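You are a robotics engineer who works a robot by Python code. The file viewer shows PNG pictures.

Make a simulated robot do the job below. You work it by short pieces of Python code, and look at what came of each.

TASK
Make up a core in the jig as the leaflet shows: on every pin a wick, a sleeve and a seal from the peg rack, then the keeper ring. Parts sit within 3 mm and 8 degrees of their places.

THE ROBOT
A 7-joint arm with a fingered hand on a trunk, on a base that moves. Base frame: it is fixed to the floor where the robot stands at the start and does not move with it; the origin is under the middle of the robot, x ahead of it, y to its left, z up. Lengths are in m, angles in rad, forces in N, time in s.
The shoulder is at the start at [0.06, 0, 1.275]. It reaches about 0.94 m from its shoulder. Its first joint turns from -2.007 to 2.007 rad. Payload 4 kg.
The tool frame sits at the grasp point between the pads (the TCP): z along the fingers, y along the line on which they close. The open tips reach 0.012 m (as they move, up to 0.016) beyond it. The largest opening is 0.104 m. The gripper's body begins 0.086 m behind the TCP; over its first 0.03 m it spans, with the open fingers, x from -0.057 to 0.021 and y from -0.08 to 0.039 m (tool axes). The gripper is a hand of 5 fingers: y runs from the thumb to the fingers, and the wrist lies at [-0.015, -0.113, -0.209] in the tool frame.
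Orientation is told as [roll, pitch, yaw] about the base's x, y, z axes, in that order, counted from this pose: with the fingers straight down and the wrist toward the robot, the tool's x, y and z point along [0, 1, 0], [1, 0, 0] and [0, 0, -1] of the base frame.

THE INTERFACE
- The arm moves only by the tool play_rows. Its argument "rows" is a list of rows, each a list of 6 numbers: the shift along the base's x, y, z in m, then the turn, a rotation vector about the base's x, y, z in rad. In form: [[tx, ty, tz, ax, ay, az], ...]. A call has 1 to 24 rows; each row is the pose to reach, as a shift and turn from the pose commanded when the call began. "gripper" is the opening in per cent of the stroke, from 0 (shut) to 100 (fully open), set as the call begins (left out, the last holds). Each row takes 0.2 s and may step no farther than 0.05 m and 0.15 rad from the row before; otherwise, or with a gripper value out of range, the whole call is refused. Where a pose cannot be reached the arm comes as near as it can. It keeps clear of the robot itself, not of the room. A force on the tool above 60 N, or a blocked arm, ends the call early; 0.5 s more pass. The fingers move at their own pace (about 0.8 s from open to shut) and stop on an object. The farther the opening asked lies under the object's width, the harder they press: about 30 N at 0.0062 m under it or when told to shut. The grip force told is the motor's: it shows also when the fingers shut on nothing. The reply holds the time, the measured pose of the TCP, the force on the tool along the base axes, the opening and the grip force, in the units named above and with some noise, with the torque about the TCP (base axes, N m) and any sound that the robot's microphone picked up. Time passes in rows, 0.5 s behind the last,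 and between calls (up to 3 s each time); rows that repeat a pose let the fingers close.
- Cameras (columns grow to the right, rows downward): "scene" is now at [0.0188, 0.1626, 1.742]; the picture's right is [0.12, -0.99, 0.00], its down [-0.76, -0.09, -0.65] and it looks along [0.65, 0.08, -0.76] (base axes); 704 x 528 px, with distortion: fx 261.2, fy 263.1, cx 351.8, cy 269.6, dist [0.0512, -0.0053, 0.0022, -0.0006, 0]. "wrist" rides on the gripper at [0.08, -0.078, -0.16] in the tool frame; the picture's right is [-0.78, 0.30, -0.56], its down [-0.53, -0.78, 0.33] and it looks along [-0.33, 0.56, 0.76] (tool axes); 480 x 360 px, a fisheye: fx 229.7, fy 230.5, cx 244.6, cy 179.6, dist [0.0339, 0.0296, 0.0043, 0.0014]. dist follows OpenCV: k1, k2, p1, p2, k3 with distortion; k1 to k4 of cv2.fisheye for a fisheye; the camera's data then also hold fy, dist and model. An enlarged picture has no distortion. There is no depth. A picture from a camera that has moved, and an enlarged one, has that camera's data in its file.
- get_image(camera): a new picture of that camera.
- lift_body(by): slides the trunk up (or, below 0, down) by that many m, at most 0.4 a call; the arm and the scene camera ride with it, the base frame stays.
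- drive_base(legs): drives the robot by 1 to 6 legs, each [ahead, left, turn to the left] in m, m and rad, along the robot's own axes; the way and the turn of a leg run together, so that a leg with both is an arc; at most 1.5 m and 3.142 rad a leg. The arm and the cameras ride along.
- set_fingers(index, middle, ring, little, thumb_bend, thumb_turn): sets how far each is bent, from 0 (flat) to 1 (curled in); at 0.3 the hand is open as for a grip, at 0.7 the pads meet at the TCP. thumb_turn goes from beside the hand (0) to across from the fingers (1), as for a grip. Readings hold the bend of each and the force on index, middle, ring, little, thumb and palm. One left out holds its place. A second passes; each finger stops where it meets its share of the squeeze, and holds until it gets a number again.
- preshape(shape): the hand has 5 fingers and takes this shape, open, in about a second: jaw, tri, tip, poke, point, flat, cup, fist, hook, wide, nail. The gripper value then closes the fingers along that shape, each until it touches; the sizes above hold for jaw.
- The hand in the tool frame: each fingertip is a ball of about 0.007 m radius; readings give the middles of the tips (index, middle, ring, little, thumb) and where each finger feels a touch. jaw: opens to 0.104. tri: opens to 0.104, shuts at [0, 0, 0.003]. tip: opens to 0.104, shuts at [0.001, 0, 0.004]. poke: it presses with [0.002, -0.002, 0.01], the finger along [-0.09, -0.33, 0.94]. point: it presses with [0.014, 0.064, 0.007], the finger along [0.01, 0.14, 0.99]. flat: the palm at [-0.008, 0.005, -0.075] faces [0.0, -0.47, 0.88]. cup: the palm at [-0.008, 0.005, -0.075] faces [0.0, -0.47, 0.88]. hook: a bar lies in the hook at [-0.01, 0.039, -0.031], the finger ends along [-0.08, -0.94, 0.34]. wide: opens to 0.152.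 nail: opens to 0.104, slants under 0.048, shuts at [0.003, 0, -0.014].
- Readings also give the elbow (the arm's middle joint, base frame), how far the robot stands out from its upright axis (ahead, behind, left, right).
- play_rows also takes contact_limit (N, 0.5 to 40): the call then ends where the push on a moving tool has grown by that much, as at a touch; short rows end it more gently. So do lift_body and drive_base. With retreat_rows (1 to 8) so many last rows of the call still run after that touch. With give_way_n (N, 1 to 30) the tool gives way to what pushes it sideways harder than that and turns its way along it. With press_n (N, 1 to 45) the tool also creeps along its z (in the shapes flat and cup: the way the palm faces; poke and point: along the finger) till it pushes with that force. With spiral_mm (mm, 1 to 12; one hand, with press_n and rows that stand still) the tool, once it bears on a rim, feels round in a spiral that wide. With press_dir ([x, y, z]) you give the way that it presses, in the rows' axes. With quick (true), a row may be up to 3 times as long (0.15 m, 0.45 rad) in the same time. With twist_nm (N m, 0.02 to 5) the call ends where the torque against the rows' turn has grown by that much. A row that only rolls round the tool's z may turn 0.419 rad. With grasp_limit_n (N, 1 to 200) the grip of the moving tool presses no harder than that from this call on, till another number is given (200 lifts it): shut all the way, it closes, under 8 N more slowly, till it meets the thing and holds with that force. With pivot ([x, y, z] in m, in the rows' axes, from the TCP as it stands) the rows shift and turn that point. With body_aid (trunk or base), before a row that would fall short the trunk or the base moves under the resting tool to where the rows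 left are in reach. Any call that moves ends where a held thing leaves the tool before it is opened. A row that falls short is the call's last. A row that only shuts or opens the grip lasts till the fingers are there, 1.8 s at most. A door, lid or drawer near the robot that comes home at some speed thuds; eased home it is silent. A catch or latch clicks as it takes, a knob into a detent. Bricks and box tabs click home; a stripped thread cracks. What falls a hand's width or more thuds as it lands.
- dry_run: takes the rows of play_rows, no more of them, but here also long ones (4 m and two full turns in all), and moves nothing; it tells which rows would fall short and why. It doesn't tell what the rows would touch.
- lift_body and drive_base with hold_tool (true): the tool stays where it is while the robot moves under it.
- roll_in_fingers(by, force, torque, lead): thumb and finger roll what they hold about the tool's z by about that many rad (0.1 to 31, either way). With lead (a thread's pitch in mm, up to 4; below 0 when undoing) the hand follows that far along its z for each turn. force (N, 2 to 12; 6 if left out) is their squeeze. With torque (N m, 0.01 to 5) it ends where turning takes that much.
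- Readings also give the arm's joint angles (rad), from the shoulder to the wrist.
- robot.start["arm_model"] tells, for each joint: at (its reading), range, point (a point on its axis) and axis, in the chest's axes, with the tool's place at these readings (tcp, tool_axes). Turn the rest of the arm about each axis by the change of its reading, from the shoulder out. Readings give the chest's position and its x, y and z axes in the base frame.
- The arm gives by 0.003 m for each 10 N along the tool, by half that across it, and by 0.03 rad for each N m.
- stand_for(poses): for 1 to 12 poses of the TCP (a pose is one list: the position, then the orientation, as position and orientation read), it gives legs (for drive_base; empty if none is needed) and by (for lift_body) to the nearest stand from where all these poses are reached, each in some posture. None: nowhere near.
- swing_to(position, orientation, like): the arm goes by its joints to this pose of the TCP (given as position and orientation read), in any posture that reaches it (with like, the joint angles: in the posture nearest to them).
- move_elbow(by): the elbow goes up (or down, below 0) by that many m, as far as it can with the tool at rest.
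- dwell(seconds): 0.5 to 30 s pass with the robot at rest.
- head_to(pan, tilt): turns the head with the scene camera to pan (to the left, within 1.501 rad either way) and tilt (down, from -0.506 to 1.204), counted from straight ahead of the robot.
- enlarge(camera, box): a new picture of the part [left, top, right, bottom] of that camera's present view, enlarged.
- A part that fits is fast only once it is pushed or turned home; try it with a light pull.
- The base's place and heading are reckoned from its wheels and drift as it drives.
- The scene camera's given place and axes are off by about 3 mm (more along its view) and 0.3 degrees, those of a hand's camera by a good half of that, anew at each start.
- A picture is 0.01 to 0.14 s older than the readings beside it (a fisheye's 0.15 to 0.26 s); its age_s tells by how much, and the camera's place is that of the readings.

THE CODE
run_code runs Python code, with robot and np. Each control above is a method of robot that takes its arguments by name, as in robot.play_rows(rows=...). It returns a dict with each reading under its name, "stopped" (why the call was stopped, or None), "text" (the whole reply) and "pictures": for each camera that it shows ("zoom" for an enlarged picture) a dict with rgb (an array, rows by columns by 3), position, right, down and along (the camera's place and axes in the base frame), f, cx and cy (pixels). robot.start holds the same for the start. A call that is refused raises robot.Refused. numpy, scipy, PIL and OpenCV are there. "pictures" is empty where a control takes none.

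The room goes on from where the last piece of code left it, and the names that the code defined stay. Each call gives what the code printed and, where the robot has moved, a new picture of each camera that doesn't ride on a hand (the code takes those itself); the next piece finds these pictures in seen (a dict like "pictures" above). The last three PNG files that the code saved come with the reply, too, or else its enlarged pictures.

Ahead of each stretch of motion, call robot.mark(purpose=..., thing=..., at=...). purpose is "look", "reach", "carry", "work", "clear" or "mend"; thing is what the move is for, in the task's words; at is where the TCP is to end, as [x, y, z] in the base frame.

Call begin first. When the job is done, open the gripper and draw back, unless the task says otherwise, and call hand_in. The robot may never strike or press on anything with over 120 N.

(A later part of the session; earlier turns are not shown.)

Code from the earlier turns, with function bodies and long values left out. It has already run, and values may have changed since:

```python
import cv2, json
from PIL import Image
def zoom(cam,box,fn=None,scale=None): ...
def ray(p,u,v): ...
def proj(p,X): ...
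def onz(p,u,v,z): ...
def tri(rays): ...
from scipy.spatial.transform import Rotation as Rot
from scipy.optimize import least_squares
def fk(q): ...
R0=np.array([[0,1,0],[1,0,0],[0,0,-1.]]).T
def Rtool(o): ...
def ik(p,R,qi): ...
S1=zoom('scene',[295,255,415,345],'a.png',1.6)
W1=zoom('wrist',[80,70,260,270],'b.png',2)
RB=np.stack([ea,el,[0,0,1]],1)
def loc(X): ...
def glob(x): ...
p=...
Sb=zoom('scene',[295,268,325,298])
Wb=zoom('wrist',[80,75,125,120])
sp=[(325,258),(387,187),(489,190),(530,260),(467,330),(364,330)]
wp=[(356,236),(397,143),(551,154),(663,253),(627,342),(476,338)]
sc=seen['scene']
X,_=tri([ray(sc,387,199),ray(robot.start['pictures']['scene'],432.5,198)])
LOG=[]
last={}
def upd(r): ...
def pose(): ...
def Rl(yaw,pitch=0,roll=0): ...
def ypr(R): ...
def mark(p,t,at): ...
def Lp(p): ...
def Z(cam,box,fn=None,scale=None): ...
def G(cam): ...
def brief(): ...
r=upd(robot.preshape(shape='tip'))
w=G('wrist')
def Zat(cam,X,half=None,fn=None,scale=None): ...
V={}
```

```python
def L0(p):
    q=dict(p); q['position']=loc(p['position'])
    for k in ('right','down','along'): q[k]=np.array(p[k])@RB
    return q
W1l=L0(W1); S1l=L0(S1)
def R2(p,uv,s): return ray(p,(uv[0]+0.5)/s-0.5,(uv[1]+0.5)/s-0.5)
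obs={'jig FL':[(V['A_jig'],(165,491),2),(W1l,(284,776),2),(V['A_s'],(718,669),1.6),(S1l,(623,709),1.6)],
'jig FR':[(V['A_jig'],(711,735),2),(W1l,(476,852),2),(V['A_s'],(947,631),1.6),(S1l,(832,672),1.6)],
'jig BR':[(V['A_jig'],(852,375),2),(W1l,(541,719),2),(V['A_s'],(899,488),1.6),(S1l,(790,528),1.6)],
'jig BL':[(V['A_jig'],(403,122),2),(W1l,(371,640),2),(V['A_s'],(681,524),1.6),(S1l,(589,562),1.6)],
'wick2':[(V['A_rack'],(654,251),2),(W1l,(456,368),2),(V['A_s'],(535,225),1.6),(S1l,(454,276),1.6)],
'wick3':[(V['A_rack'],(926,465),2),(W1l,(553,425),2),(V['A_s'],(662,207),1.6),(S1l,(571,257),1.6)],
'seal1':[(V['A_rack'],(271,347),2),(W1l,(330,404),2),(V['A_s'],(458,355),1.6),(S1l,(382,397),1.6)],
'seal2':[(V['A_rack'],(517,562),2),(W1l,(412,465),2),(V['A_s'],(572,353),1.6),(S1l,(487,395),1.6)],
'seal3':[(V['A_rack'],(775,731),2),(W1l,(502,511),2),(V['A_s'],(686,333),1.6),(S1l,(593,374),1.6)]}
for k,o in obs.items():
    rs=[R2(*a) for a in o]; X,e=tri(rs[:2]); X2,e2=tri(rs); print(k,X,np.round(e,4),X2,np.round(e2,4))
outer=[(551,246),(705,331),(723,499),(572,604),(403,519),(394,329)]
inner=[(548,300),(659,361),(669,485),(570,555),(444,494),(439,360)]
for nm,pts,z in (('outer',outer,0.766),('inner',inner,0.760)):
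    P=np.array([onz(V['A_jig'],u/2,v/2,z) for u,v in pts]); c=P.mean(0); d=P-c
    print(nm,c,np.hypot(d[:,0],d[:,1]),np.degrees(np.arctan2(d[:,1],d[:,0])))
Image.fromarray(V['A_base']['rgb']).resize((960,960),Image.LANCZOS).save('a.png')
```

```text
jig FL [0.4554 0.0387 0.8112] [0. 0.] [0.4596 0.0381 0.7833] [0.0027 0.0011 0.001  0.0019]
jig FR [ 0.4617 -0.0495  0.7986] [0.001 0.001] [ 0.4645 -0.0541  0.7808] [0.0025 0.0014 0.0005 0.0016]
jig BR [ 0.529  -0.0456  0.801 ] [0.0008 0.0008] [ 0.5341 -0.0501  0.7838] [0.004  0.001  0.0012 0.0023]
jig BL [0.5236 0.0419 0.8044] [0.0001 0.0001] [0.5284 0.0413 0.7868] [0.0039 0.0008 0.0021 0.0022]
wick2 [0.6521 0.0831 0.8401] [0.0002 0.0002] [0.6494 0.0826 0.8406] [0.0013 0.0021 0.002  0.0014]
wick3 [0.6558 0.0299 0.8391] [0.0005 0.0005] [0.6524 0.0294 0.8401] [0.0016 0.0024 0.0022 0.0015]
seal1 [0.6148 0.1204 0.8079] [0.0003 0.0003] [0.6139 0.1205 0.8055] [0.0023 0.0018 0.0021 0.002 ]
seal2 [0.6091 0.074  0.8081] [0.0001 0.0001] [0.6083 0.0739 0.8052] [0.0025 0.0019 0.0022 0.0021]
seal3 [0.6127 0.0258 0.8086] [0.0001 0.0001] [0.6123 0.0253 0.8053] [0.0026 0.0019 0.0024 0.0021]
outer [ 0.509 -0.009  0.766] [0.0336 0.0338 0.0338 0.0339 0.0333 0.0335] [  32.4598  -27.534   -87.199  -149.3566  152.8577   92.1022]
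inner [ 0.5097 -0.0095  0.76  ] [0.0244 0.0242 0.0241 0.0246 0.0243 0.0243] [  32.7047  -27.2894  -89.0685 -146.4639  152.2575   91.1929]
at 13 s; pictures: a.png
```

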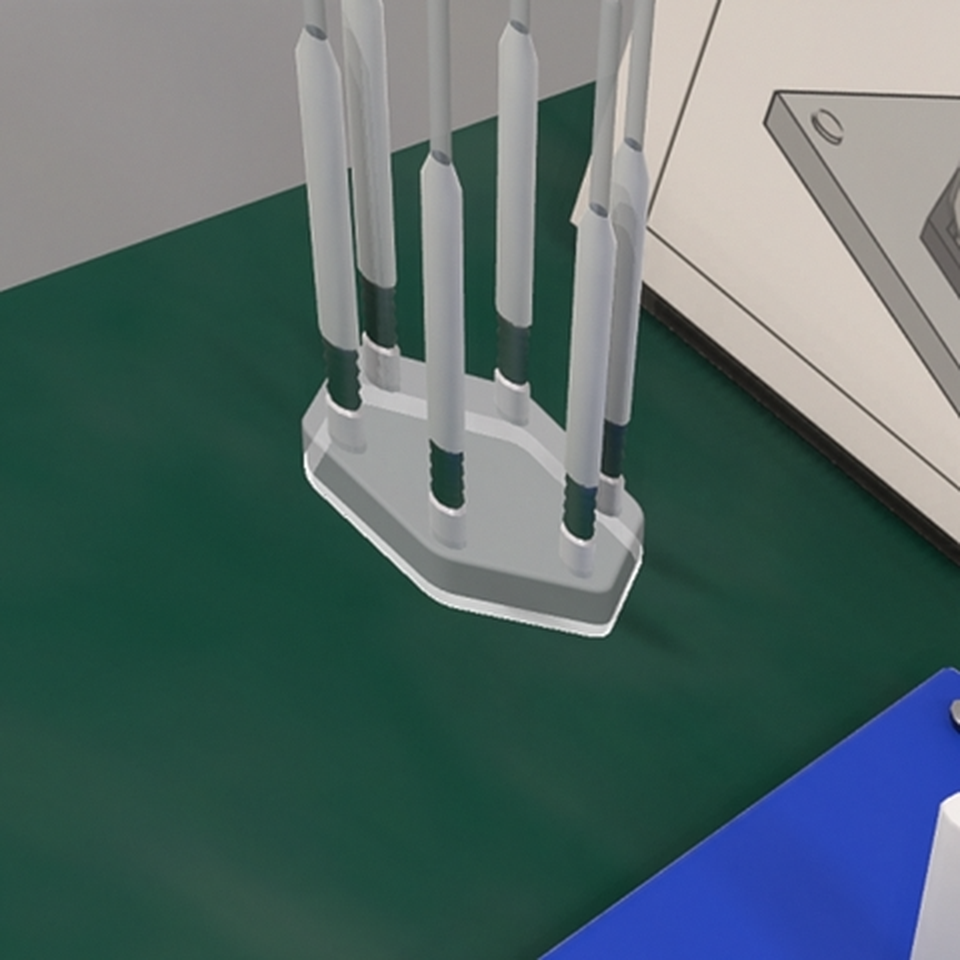

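```python
Wbl=L0(Wb)
a=[(315,33),(519,28),(635,144),(598,210),(441,158)]
b=[(368,364),(547,283),(652,371),(619,457),(478,457)]
P=[]
for x,y in zip(a,b):
    X,e=tri([R2(V['A_base'],x,2),R2(Wbl,y,2)]); print(X,np.round(e,4)); P.append(X)
P=np.array(P)
for x,y in [((603,636),(636,714)),((445,608),(481,718)),((305,472),(351,610))]:
    X,e=tri([R2(V['A_base'],x,2),R2(Wbl,y,2)]); print('bottom',X,np.round(e,4))
# tips: on the vertical over the shoulders
tips=[(356,236),(551,154),(663,253),(627,342),(476,338)]
for t,X in zip(tips,P):
    o,d=R2(Wbl,t,2); s=(X[:2]-o[:2])@d[:2]/(d[:2]@d[:2]); print('tip',o+s*d)
c=(P[0]+P[3])/2; print(c,[np.degrees(np.arctan2(*(p-c)[1::-1])) for p in P],[np.linalg.norm((p-c)[:2]) for p in P])
print('leaflet BL',onz(Wbl,604/2,264/2,0.789),'BR',onz(W1l,837/2,480/2,0.789))
```

```text
[0.6785 0.2444 0.8405] [0.0004 0.0004]
[0.707  0.2398 0.8405] [0.0004 0.0004]
[0.7046 0.2232 0.8407] [0.0004 0.0004]
[0.6891 0.2176 0.8404] [0.0003 0.0003]
[0.6757 0.2277 0.8408] [0.0004 0.0004]
bottom [0.6868 0.2123 0.7875] [0.0001 0.0001]
bottom [0.6726 0.2256 0.7857] [0.0003 0.0003]
bottom [0.6757 0.2468 0.7866] [0.0003 0.0003]
tip [0.6779 0.2452 0.8646]
tip [0.7069 0.24   0.8655]
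tip [0.7047 0.2232 0.8647]
tip [0.6891 0.2176 0.8641]
tip [0.6754 0.2281 0.8645]
[0.6838 0.231  0.8405] [np.float64(111.64740281246813), np.float64(20.807142903722525), np.float64(-20.419545254023475), np.float64(-68.35259718753187), np.float64(-158.15513422517617)] [np.float64(0.014441375145199668), np.float64(0.02478052361834138), np.float64(0.02220007565576114), np.float64(0.014441375145199668), np.float64(0.008789475522075681)]
leaflet BL [0.7538 0.2626 0.789 ] BR [ 0.7769 -0.1515  0.789 ]
at 13 s; pictures: none, as the robot has not moved
```

```python
from scipy.interpolate import CubicSpline, PchipInterpolator
cmd={'p':np.array([0.4769,-0.0466,0.884]),'R':Rl(0.06,0.1,-0.1)}
CAL=[]
def camR(g): return np.stack([g['right'],g['down'],g['along']],1)
def calrec():
    g=G('wrist'); CAL.append((g['R'].T@(g['position']-g['tcp']),g['R'].T@camR(g))); return g
def rows_for(ps,Rs):
    return [list(map(float,np.r_[RB@(p-cmd['p']),RB@Rot.from_matrix(R@cmd['R'].T).as_rotvec()])) for p,R in zip(ps,Rs)]
def plan(p,R=None,via=(),v=0.04,w=0.135,nmin=2,rot=(0,1),hold=0):
    R=cmd['R'] if R is None else R
    W=np.array([cmd['p']]+[np.array(x,float) for x in via]+[np.array(p,float)])
    d=np.r_[0,np.cumsum(np.sqrt(np.linalg.norm(np.diff(W,axis=0),axis=1)+1e-6))]; d/=d[-1]
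    sp=PchipInterpolator(d,W)
    rv=Rot.from_matrix(R@cmd['R'].T).as_rotvec()
    for n in range(nmin,60):
        t=np.arange(1,n+1)/n; s=0.5*t+0.5*(3*t**2-2*t**3)
        ps=sp(s); a=np.clip((s-rot[0])/(rot[1]-rot[0]),0,1)
        if np.max(np.linalg.norm(np.diff(np.vstack([cmd['p'],ps]),axis=0),axis=1))<=v and np.max(np.diff(np.r_[0,a]))*np.linalg.norm(rv)<=w: break
    Rs=[Rot.from_rotvec(rv*x).as_matrix()@cmd['R'] for x in a]
    return list(ps)+[ps[-1]]*hold,Rs+[Rs[-1]]*hold
def play(ps,Rs,**kw):
    r=upd(robot.play_rows(rows=rows_for(ps,Rs),**kw))
    if r['stopped']: 
        cmd['p'],cmd['R']=pose(); print('STOPPED',r['stopped'])
    else: cmd['p'],cmd['R']=np.array(ps[-1]),Rs[-1]
    calrec(); brief(); return r
def go(p,R=None,via=(),v=0.04,w=0.135,nmin=2,rot=(0,1),hold=0,**kw):
    ps,Rs=plan(p,R,via,v,w,nmin,rot,hold); return play(ps,Rs,**kw)
def pct(op): return float(100*op/0.104)
calrec()
tgt=[0.6915,0.2338,0.895]
ps,Rs=plan(tgt,Rl(81),via=[[0.58,0.09,0.925]])
print(len(ps),robot.dry_run(rows=rows_for(ps,Rs))['text'])
mark('reach','pin base',tgt)
r=play(ps,Rs,gripper=pct(0.056)); print(r['text'])
w=G('wrist'); Image.fromarray(w['rgb']).resize((1200,900),Image.LANCZOS).save('a.png')
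V['B_base']=Zat('wrist',[0.6915,0.2338,0.84],55,'b.png',2)
V['B_s']=Zat('scene',[0.6915,0.2338,0.87],45,'c.png',1.6)
print([c[0] for c in CAL])
```

```text
14 every row is in reach
fingertips at the last pose, as now bent (base frame): [[0.669, 0.133, 0.893], [0.702, 0.082, 0.942], [0.719, 0.085, 0.951], [0.73, 0.089, 0.957], [0.718, 0.026, 0.893]]
t 18.9 pos [0.6918 0.2329 0.8952] ypr [80.9   0.17  0.17] F [-0.2 -0.2  0.2] open 0.0553 ff [0.1, 0.1, 0.0, 0.0, 0.1, 0.0] stop None 
time_s: 18.9
position: [0.6942, 0.0807, 0.8952]
orientation: [0.003, 0.003, 2.0]
ft_force: [-0.1, -0.3, 0.2]
torque: [-0.03, 0.02, 0.01]
opening: 0.0553
finger_force: 0.1
shape: tip
bend: [0.48, 0.93, 0.95, 0.96, 0.49, 1.0]
finger forces: [0.1, 0.1, 0.0, 0.0, 0.1, 0.0]
fingertips: [[-0.0008, 0.0352, 0.0041], [-0.0087, -0.0046, -0.0467], [-0.0244, -0.0067, -0.0551], [-0.0359, -0.0078, -0.0621], [0.0, -0.0358, 0.0029]]
joint angles: [0.234, 1.421, 1.433, 0.848, -0.869, 1.141, -0.918]
elbow: [0.6224, -0.342, 1.1055]
joints allow a turn about the tool's z of: [2.793, -0.524]
trunk travel left (down, up): [-0.635, 0.355]
robot x, y, heading: [0.2479, -0.4969, 0.588]
stands out: [0.756, 0.276, 0.289, 0.276]
chest position: [0.252, -0.4942, 1.056]
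chest axes: [[0.8311, 0.5562, -0.0023], [-0.5562, 0.8311, -0.0007], [0.0015, 0.0019, 1.0]]
head pan, tilt: [-0.15, 0.901]
[array([ 0.0796, -0.0765, -0.1602]), array([ 0.0796, -0.0758, -0.1592])]
at 19 s; pictures: scene, a.png, b.png, c.png
```

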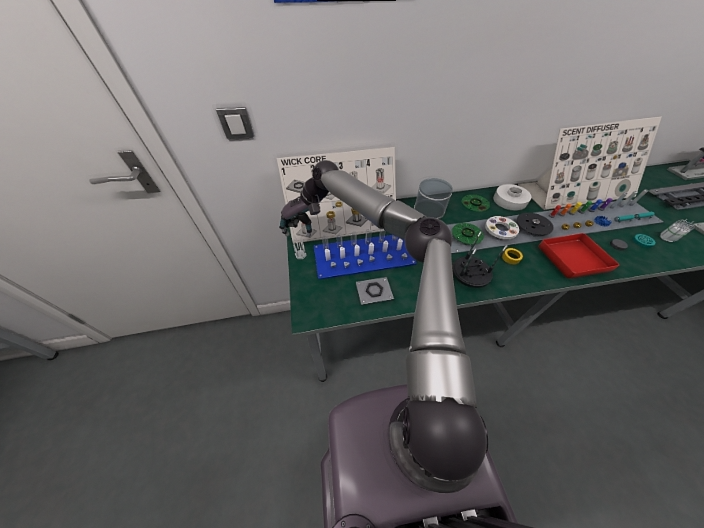

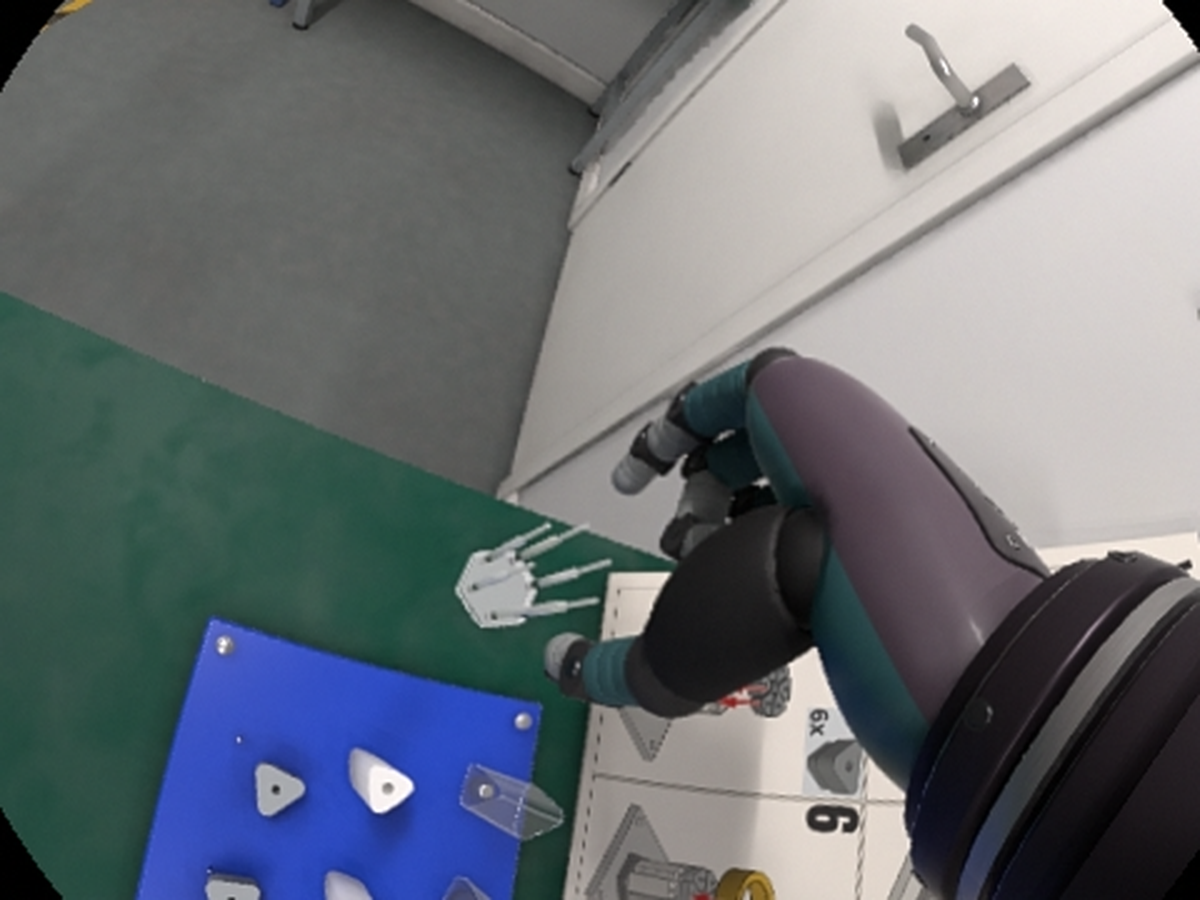

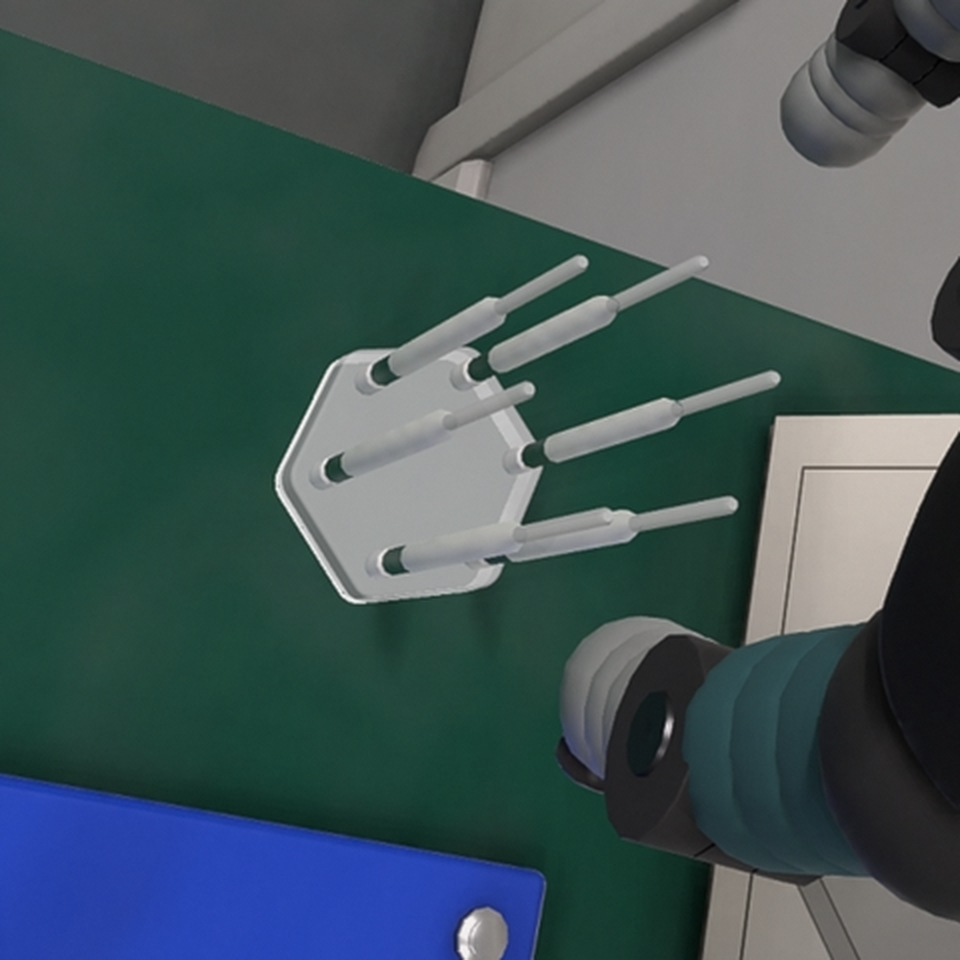

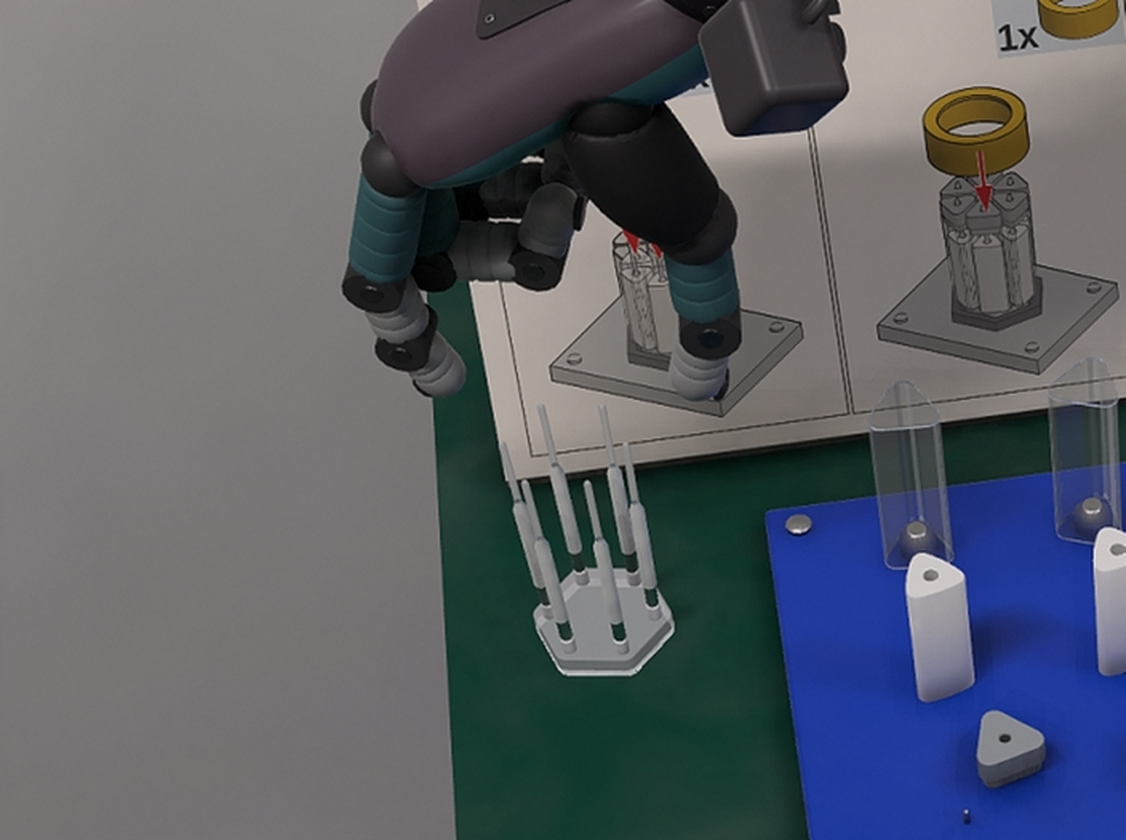

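```python
V['B_w1']=Zat('wrist',[0.648,0.136,0.825],25,'a.png',2)
V['B_se1']=Zat('wrist',[0.615,0.1204,0.805],25,'b.png',2)
V['B_sl1']=Zat('wrist',[0.703,0.138,0.825],30,'c.png',2)
V['B_rack']=Z('wrist',[70,235,235,360])
V['B_sj']=Zat('scene',[0.49,0.0,0.80],40)
V['B_sr1']=Zat('scene',[0.655,0.085,0.81],40)
V['B_sr2']=Zat('scene',[0.665,-0.08,0.81],40)
V['B_ring']=Zat('scene',[0.57,-0.45,0.81],70)
V['B_tip']=Zat('wrist',pose()[0]+pose()[1]@np.array(last['fingertips'][0]),20)
for k in ('B_w1','B_se1','B_sl1'): print(V[k]['f'],V[k]['rgb'].shape)
```

```text
1306.8 (480, 480, 3)
1130.3 (480, 480, 3)
1182.1 (480, 480, 3)
at 19 s; pictures: a.png, b.png, c.png
```

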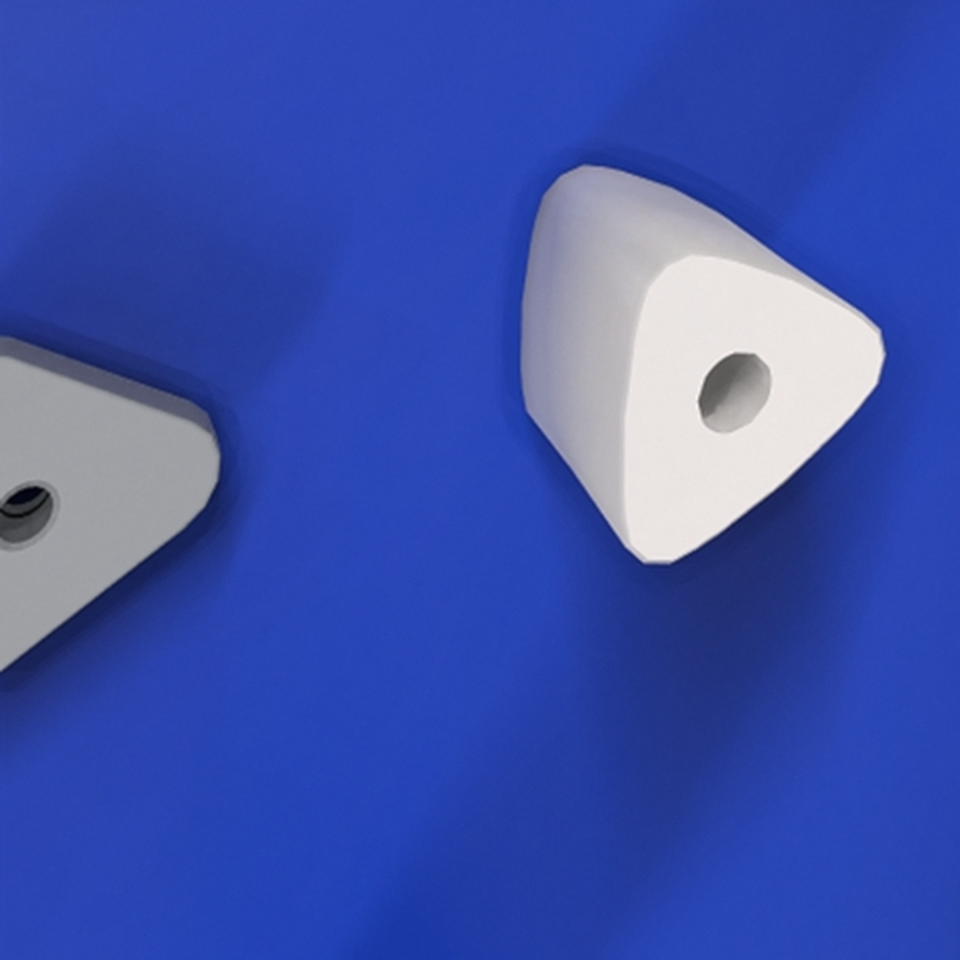

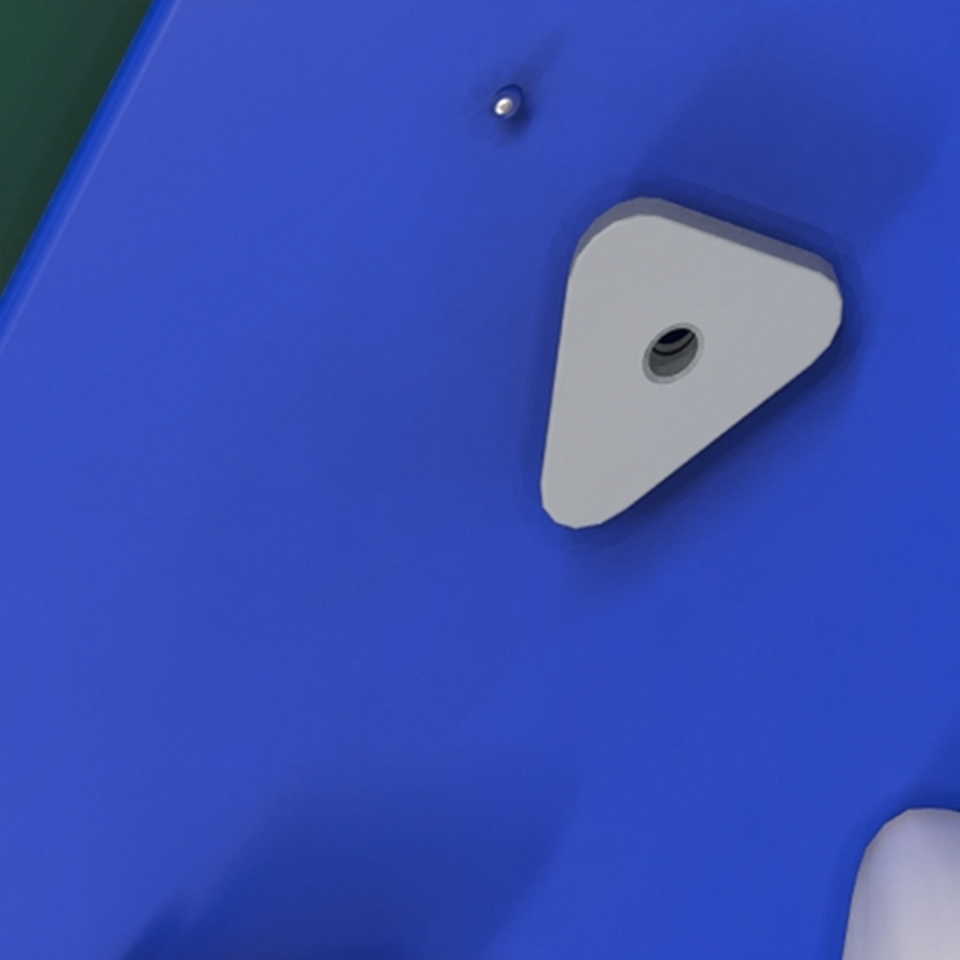

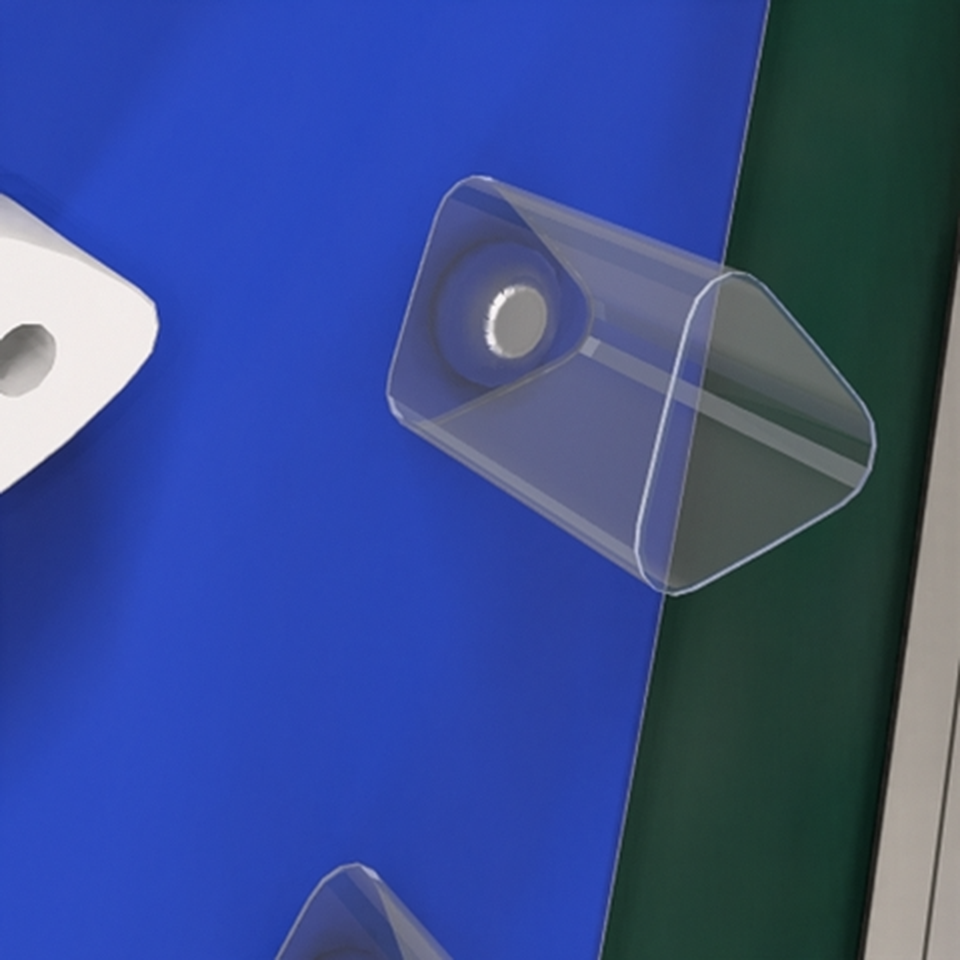

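```python
for p in (W1l,Wbl): p['cam']='wrist'
S1l['cam']='scene'
for k in V: V[k]['cam']='scene' if V[k]['rgb'].shape[1]==704 else 'wrist'
OB={k:list(v) for k,v in obs.items()}
OB['seal1']+= [(V['B_se1'],(673,353),2),(V['B_s'],(1005,738),1.6)]
OB['wick1']=[(W1l,(351,305),2),(V['B_w1'],(734,392),2),(V['A_s'],(408,243),1.6),(V['B_s'],(930,575),1.6),(S1l,(335,295),1.6),(V['A_rack'],(344,5),2)]
OB['peg1']=[(W1l,(398,277),2),(V['B_sl1'],(519,321),2),(V['A_rack'],(450,58),2),(V['B_s'],(917,530),1.6)]
# pin tips (az 141,81,21,-39,-99,-159): centres of the round ends
OB['tip141']=[(Wbl,(356,243),2),(V['B_base'],(579,264),2),(V['B_s'],(506,446),1.6)]
OB['tip81']=[(Wbl,(397,149),2),(V['B_base'],(701,263),2),(V['B_s'],(542,408),1.6)]
OB['tip21']=[(Wbl,(551,160),2),(V['B_base'],(772,379),2),(V['B_s'],(603,409),1.6)]
OB['tip-39']=[(Wbl,(663,259),2),(V['B_base'],(729,504),2),(V['B_s'],(627,446),1.6)]
OB['tip-99']=[(Wbl,(627,349),2),(V['B_base'],(604,517),2),(V['B_s'],(588,485),1.6)]
OB['tip-159']=[(Wbl,(476,344),2),(V['B_base'],(526,390),2),(V['B_s'],(526,484),1.6)]
DC={'wrist':np.zeros(6),'scene':np.zeros(6)}
def fix(p,dc=None):
    d=(dc or DC)[p['cam']]; Rc=camR(p); q=dict(p)
    q['position']=p['position']+Rc@d[:3]; Rn=Rc@Rot.from_rotvec(d[3:]).as_matrix()
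    q['right'],q['down'],q['along']=Rn.T; return q
def BA(OB,extra=None):
    keys=list(OB); X0=np.array([tri([R2(*a) for a in OB[k]])[0] for k in keys])
    def f(x,show=False):
        dc={'wrist':x[:6],'scene':x[6:12]}; res=[]
        for k,X in zip(keys,x[12:].reshape(-1,3)):
            rr=[]
            for p,uv,s in OB[k]:
                q=fix(p,dc); e=(proj(q,X)[0]-((np.array(uv)+0.5)/s-0.5))*np.linalg.norm(X-q['position'])/q['f']*1000
                sig=np.hypot(0.15,0.6*np.linalg.norm(X-q['position'])/q['f']*1000)
                res+=list(e/sig); rr.append(np.round(np.linalg.norm(e),2))
            if show: print(k,X,np.array(rr))
        res+=list(x[:3]/0.002)+list(x[3:6]/0.003)+list(x[6:9]/0.004)+list(x[9:12]/0.006)
        if extra: res+=extra(dc)
        return np.array(res)
    s=least_squares(f,np.r_[np.zeros(12),X0.ravel()],loss='soft_l1',x_scale=0.001); f(s.x,True)
    cov=np.linalg.inv(s.jac.T@s.jac); print(s.x[:12],'\n',np.sqrt(np.diag(cov))[:12],s.cost)
    return {'wrist':s.x[:6],'scene':s.x[6:12]},dict(zip(keys,s.x[12:].reshape(-1,3)))
DC,PTS=BA(OB)
def rect(p,c,z,half=0.016,n=480):
    # top view: up = +x(local), left = +y
    g=np.linspace(half,-half,n); X=np.stack(np.meshgrid(c[0]+g,c[1]+g,indexing='ij'),-1).reshape(-1,2)
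    uv=proj(p,np.c_[X,np.full(len(X),z)]).astype(np.float32).reshape(n,n,2)
    return cv2.remap(p['rgb'],uv[...,0],uv[...,1],cv2.INTER_CUBIC)
ims=[rect(fix(V['B_w1']),PTS['wick1'],PTS['wick1'][2]),rect(fix(V['B_se1']),PTS['seal1'],PTS['seal1'][2]),rect(fix(V['B_sl1']),PTS['peg1'],0.85)]
Image.fromarray(np.hstack(ims)).save('a.png')
Image.fromarray(V['B_tip']['rgb']).resize((960,960),Image.LANCZOS).save('b.png')
print(proj(fix(V['B_tip']),V['B_tip']['tcp']+V['B_tip']['R']@V['B_tip']['tips'][0])*2)
```

```text
jig FL [0.4593 0.0436 0.7943] [0.04 0.32 0.22 0.23]
jig FR [ 0.4638 -0.0459  0.7935] [0.17 0.66 0.22 0.2 ]
jig BR [ 0.5332 -0.0426  0.7936] [0.32 0.81 0.19 0.15]
jig BL [0.5284 0.0468 0.7945] [0.2  0.56 0.95 0.25]
wick2 [0.6556 0.0886 0.8377] [0.14 0.74 0.02 0.29]
wick3 [0.6591 0.0349 0.8369] [0.16 1.02 0.2  0.19]
seal1 [0.6181 0.1264 0.8044] [0.22 0.4  0.12 0.11 0.2  0.16]
seal2 [0.6129 0.0794 0.804 ] [0.05 0.26 0.12 0.34]
seal3 [0.6171 0.0306 0.804 ] [0.16 0.37 0.21 0.43]
wick1 [0.6527 0.142  0.8381] [0.35 0.09 0.45 0.24 0.2  0.15]
peg1 [0.7065 0.1445 0.8006] [0.82 0.14 0.59 0.28]
tip141 [0.6809 0.2513 0.8616] [ 0.14  0.2  12.59]
tip81 [0.6768 0.2414 0.8939] [4.2  3.34 0.37]
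tip21 [0.7094 0.2455 0.8635] [ 0.19  0.27 17.4 ]
tip-39 [0.7075 0.2289 0.8621] [ 0.15  0.1  12.84]
tip-99 [0.7053 0.2314 0.834 ] [8.41 1.22 6.45]
tip-159 [0.6778 0.2338 0.8622] [ 0.1  0.1 17.8]
[-0.0048 -0.0006 -0.0013  0.0063  0.0038  0.0018 -0.0037 -0.0052  0.0034 -0.001  -0.0034 -0.004 ] 
 [0.0016 0.0012 0.0021 0.0027 0.0015 0.0029 0.0019 0.0026 0.0032 0.0022 0.0026 0.0031] 327.5950266953934
[[553.0564 516.5367]]
at 19 s; pictures: a.png, b.png
```

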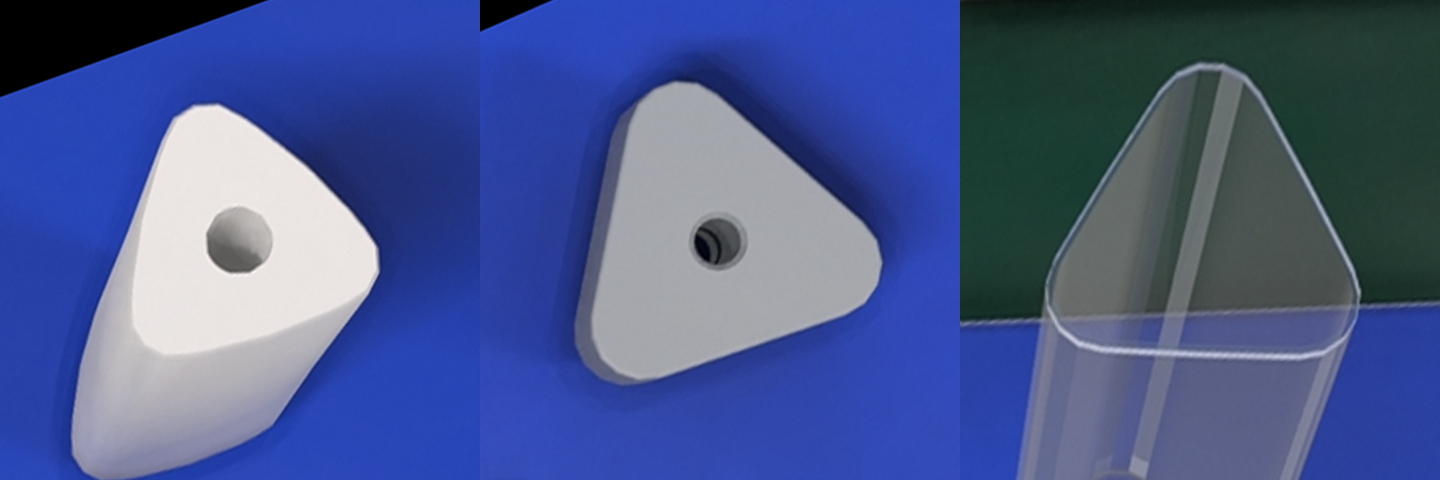

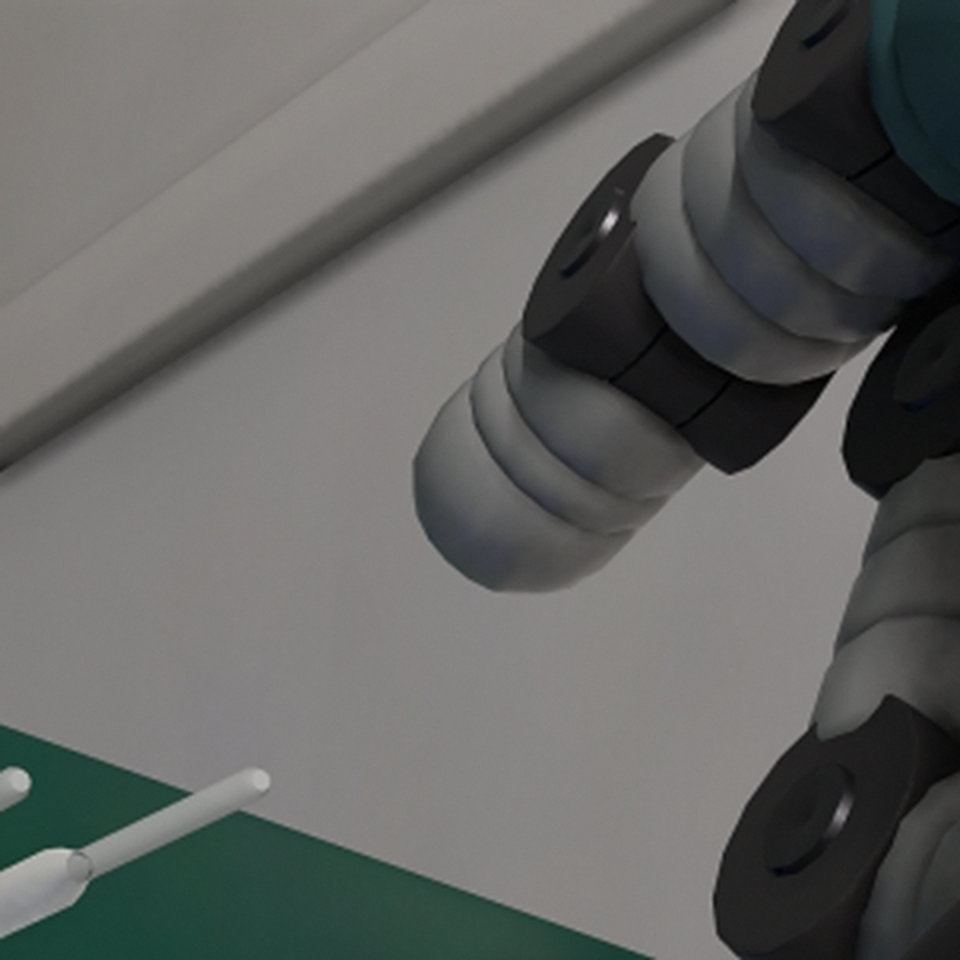

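```python
st={'tip81':(506,446),'tip21':(542,408),'tip-39':(603,409),'tip-99':(627,446),'tip-159':(588,485),'tip141':(526,484)}
for k in st: OB[k][2]=(V['B_s'],st[k],1.6)
DC,PTS=BA(OB)
p=V['B_tip']; X=p['tcp']+p['R']@p['tips'][0]
print(p['f'],proj(fix(p),X)*2,proj(p,X)*2, 0.007*p['f']*2/np.linalg.norm(X-p['position']))
T=np.array([PTS[k] for k in st]); print(T.mean(0),np.linalg.norm((T-T.mean(0))[:,:2],axis=1),np.degrees(np.arctan2((T-T.mean(0))[:,1],(T-T.mean(0))[:,0])))
Image.fromarray(V['B_sj']['rgb']).resize((1126,840),Image.LANCZOS).save('a.png')
Image.fromarray(V['B_sr1']['rgb']).resize((1126,840),Image.LANCZOS).save('b.png')
Image.fromarray(V['B_sr2']['rgb']).resize((1126,840),Image.LANCZOS).save('c.png')
```

```text
jig FL [0.4594 0.0435 0.7942] [0.04 0.32 0.21 0.22]
jig FR [ 0.4639 -0.0461  0.7933] [0.17 0.59 0.23 0.19]
jig BR [ 0.5333 -0.0428  0.7934] [0.3  0.75 0.18 0.14]
jig BL [0.5286 0.0467 0.7942] [0.21 0.54 0.91 0.24]
wick2 [0.6558 0.0885 0.8376] [0.13 0.78 0.03 0.25]
wick3 [0.6592 0.0348 0.8369] [0.15 1.04 0.19 0.17]
seal1 [0.6183 0.1263 0.8043] [0.22 0.47 0.12 0.07 0.21 0.16]
seal2 [0.613  0.0793 0.8039] [0.06 0.29 0.11 0.36]
seal3 [0.6172 0.0304 0.8039] [0.17 0.36 0.21 0.44]
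wick1 [0.6528 0.142  0.8381] [0.42 0.09 0.44 0.26 0.16 0.15]
peg1 [0.7067 0.1445 0.8005] [0.92 0.14 0.63 0.27]
tip141 [0.6807 0.251  0.862 ] [0.2  0.12 0.27]
tip81 [0.6969 0.2571 0.8623] [0.19 0.22 0.72]
tip21 [0.7107 0.2463 0.862 ] [0.12 0.17 0.06]
tip-39 [0.7079 0.2291 0.8618] [0.04 0.05 0.05]
tip-99 [0.691  0.2225 0.8628] [0.15 0.19 0.16]
tip-159 [0.678  0.2337 0.862 ] [0.04 0.06 0.22]
[-0.0047 -0.0005 -0.0013  0.0068  0.0041  0.0018 -0.0034 -0.0051  0.0029 -0.0007 -0.0035 -0.0041] 
 [0.0016 0.0011 0.0021 0.0025 0.0015 0.0029 0.0019 0.0023 0.0026 0.0017 0.0026 0.0031] 22.367936094462276
1790.6 [[551.2278 515.2956]] [[486.5527 484.6684]] 117.57505724910042
[0.6942 0.2399 0.8622] [0.0173 0.0177 0.0175 0.0177 0.0174 0.0174] [  81.1421   21.0712  -38.3739 -100.3903 -159.027   140.7731]
at 19 s; pictures: a.png, b.png, c.png
```

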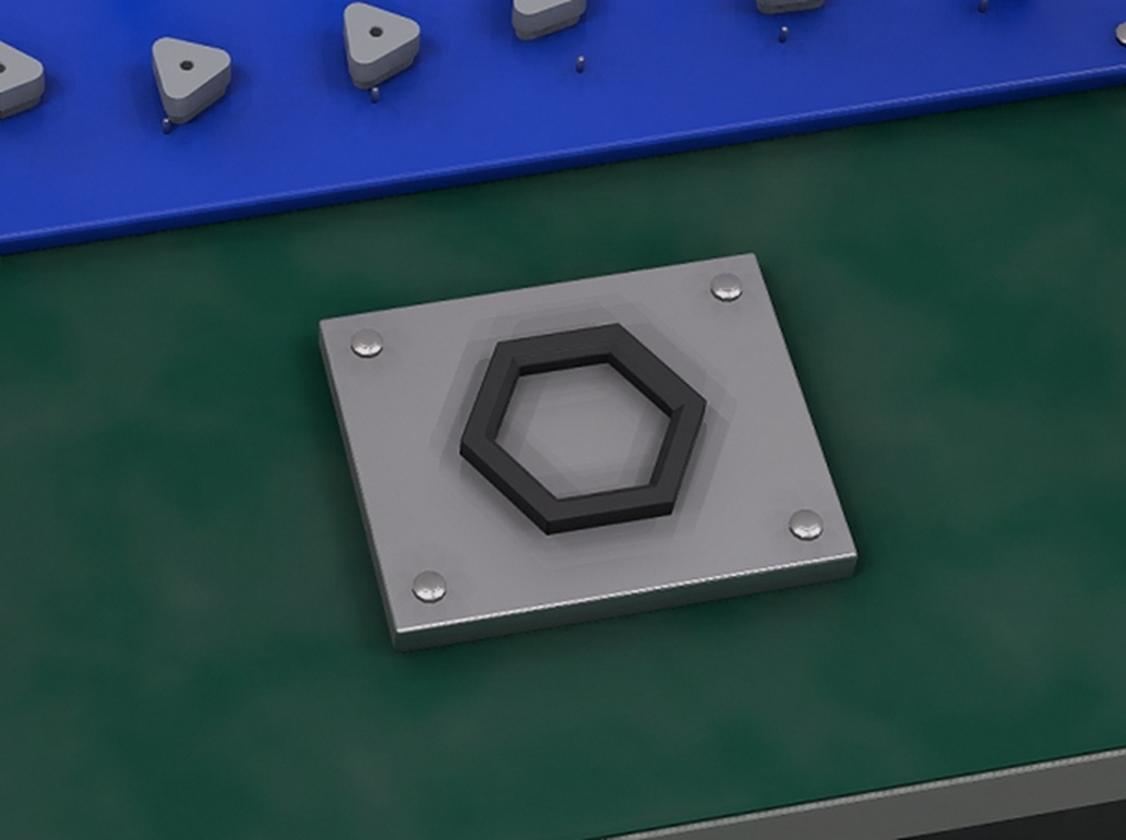

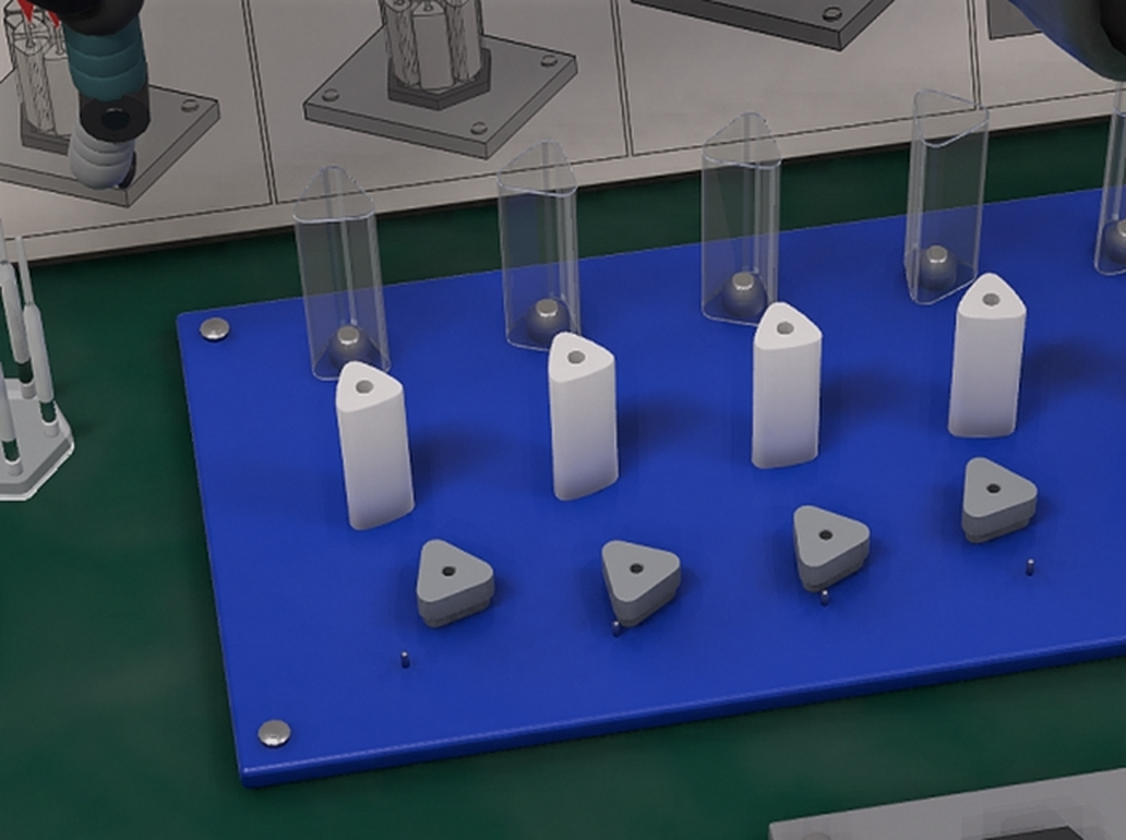

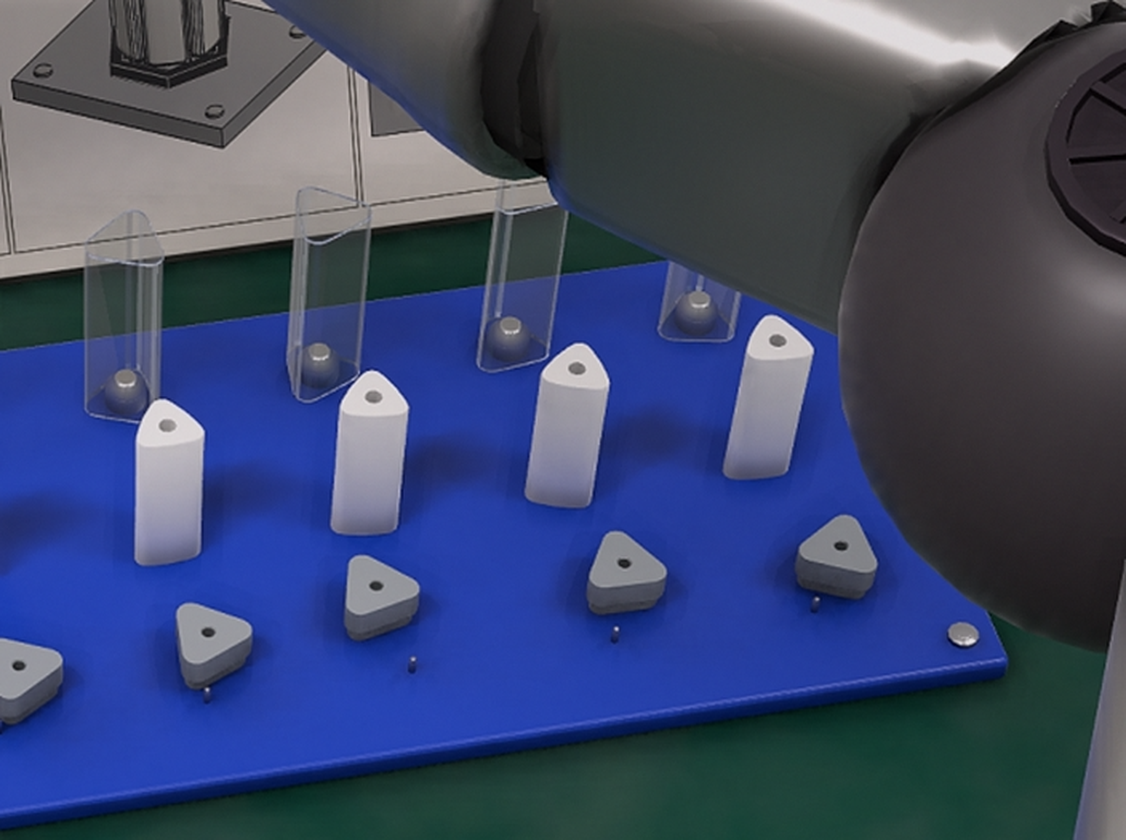

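```python
def tipX(p,i): return p['tcp']+p['R']@p['tips'][i]
def show(p,fn,s=2,pts=(),circ=(),lines=(),raw=False):
    q=p if raw else fix(p)
    im=cv2.resize(p['rgb'],None,fx=s,fy=s,interpolation=cv2.INTER_CUBIC)
    def px(X): return (proj(q,X)+0.5)*s-0.5
    for X in pts:
        u,v=px(X)[0]; cv2.circle(im,(int(round(u*16)),int(round(v*16))),32,(255,0,0),-1,cv2.LINE_AA,4)
    for X,r in circ:
        X=np.array(X); d=X-q['position']; d/=np.linalg.norm(d); a=np.cross(d,[0,0,1]); a/=np.linalg.norm(a); b=np.cross(d,a)
        t=np.linspace(0,2*np.pi,60)[:,None]; cv2.polylines(im,[np.round(px(X+r*(a*np.cos(t)+b*np.sin(t)))*16).astype(np.int32)],True,(255,255,0),1,cv2.LINE_AA,4)
    for L in lines: cv2.polylines(im,[np.round(px(L)*16).astype(np.int32)],False,(255,0,0),1,cv2.LINE_AA,4)
    if fn: Image.fromarray(im).save(fn)
    return im
V['B_th']=Zat('wrist',tipX(V['B_tip'],4),20); V['B_th']['cam']='wrist'
V['B_st']=Zat('scene',V['B_tip']['tcp'],22); V['B_st']['cam']='scene'
a=show(V['B_th'],None,1.5,circ=[(tipX(V['B_th'],4),0.007)],raw=True); b=show(V['B_tip'],None,1.5,circ=[(tipX(V['B_tip'],0),0.007)],raw=True)
Image.fromarray(np.hstack([a,b])).save('a.png')
show(V['B_st'],'b.png',1.6,circ=[(tipX(V['B_st'],i),0.007) for i in (0,1,4)],raw=True)
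print(V['B_th']['f'],V['B_st']['f'])
for k,s,ii in (('B_th',1.5,(4,)),('B_tip',1.5,(0,)),('B_st',1.6,(0,4))):
    for i in ii: print(k,i,(proj(V[k],tipX(V[k],i))+0.5)*s-0.5)
```

```text
1790.6 4185.6
B_th 4 [[363.1471 353.6528]]
B_tip 0 [[365.1645 363.7513]]
B_st 0 [[304.9373 437.5397]]
B_st 4 [[832.554  438.3407]]
at 19 s; pictures: a.png, b.png
```

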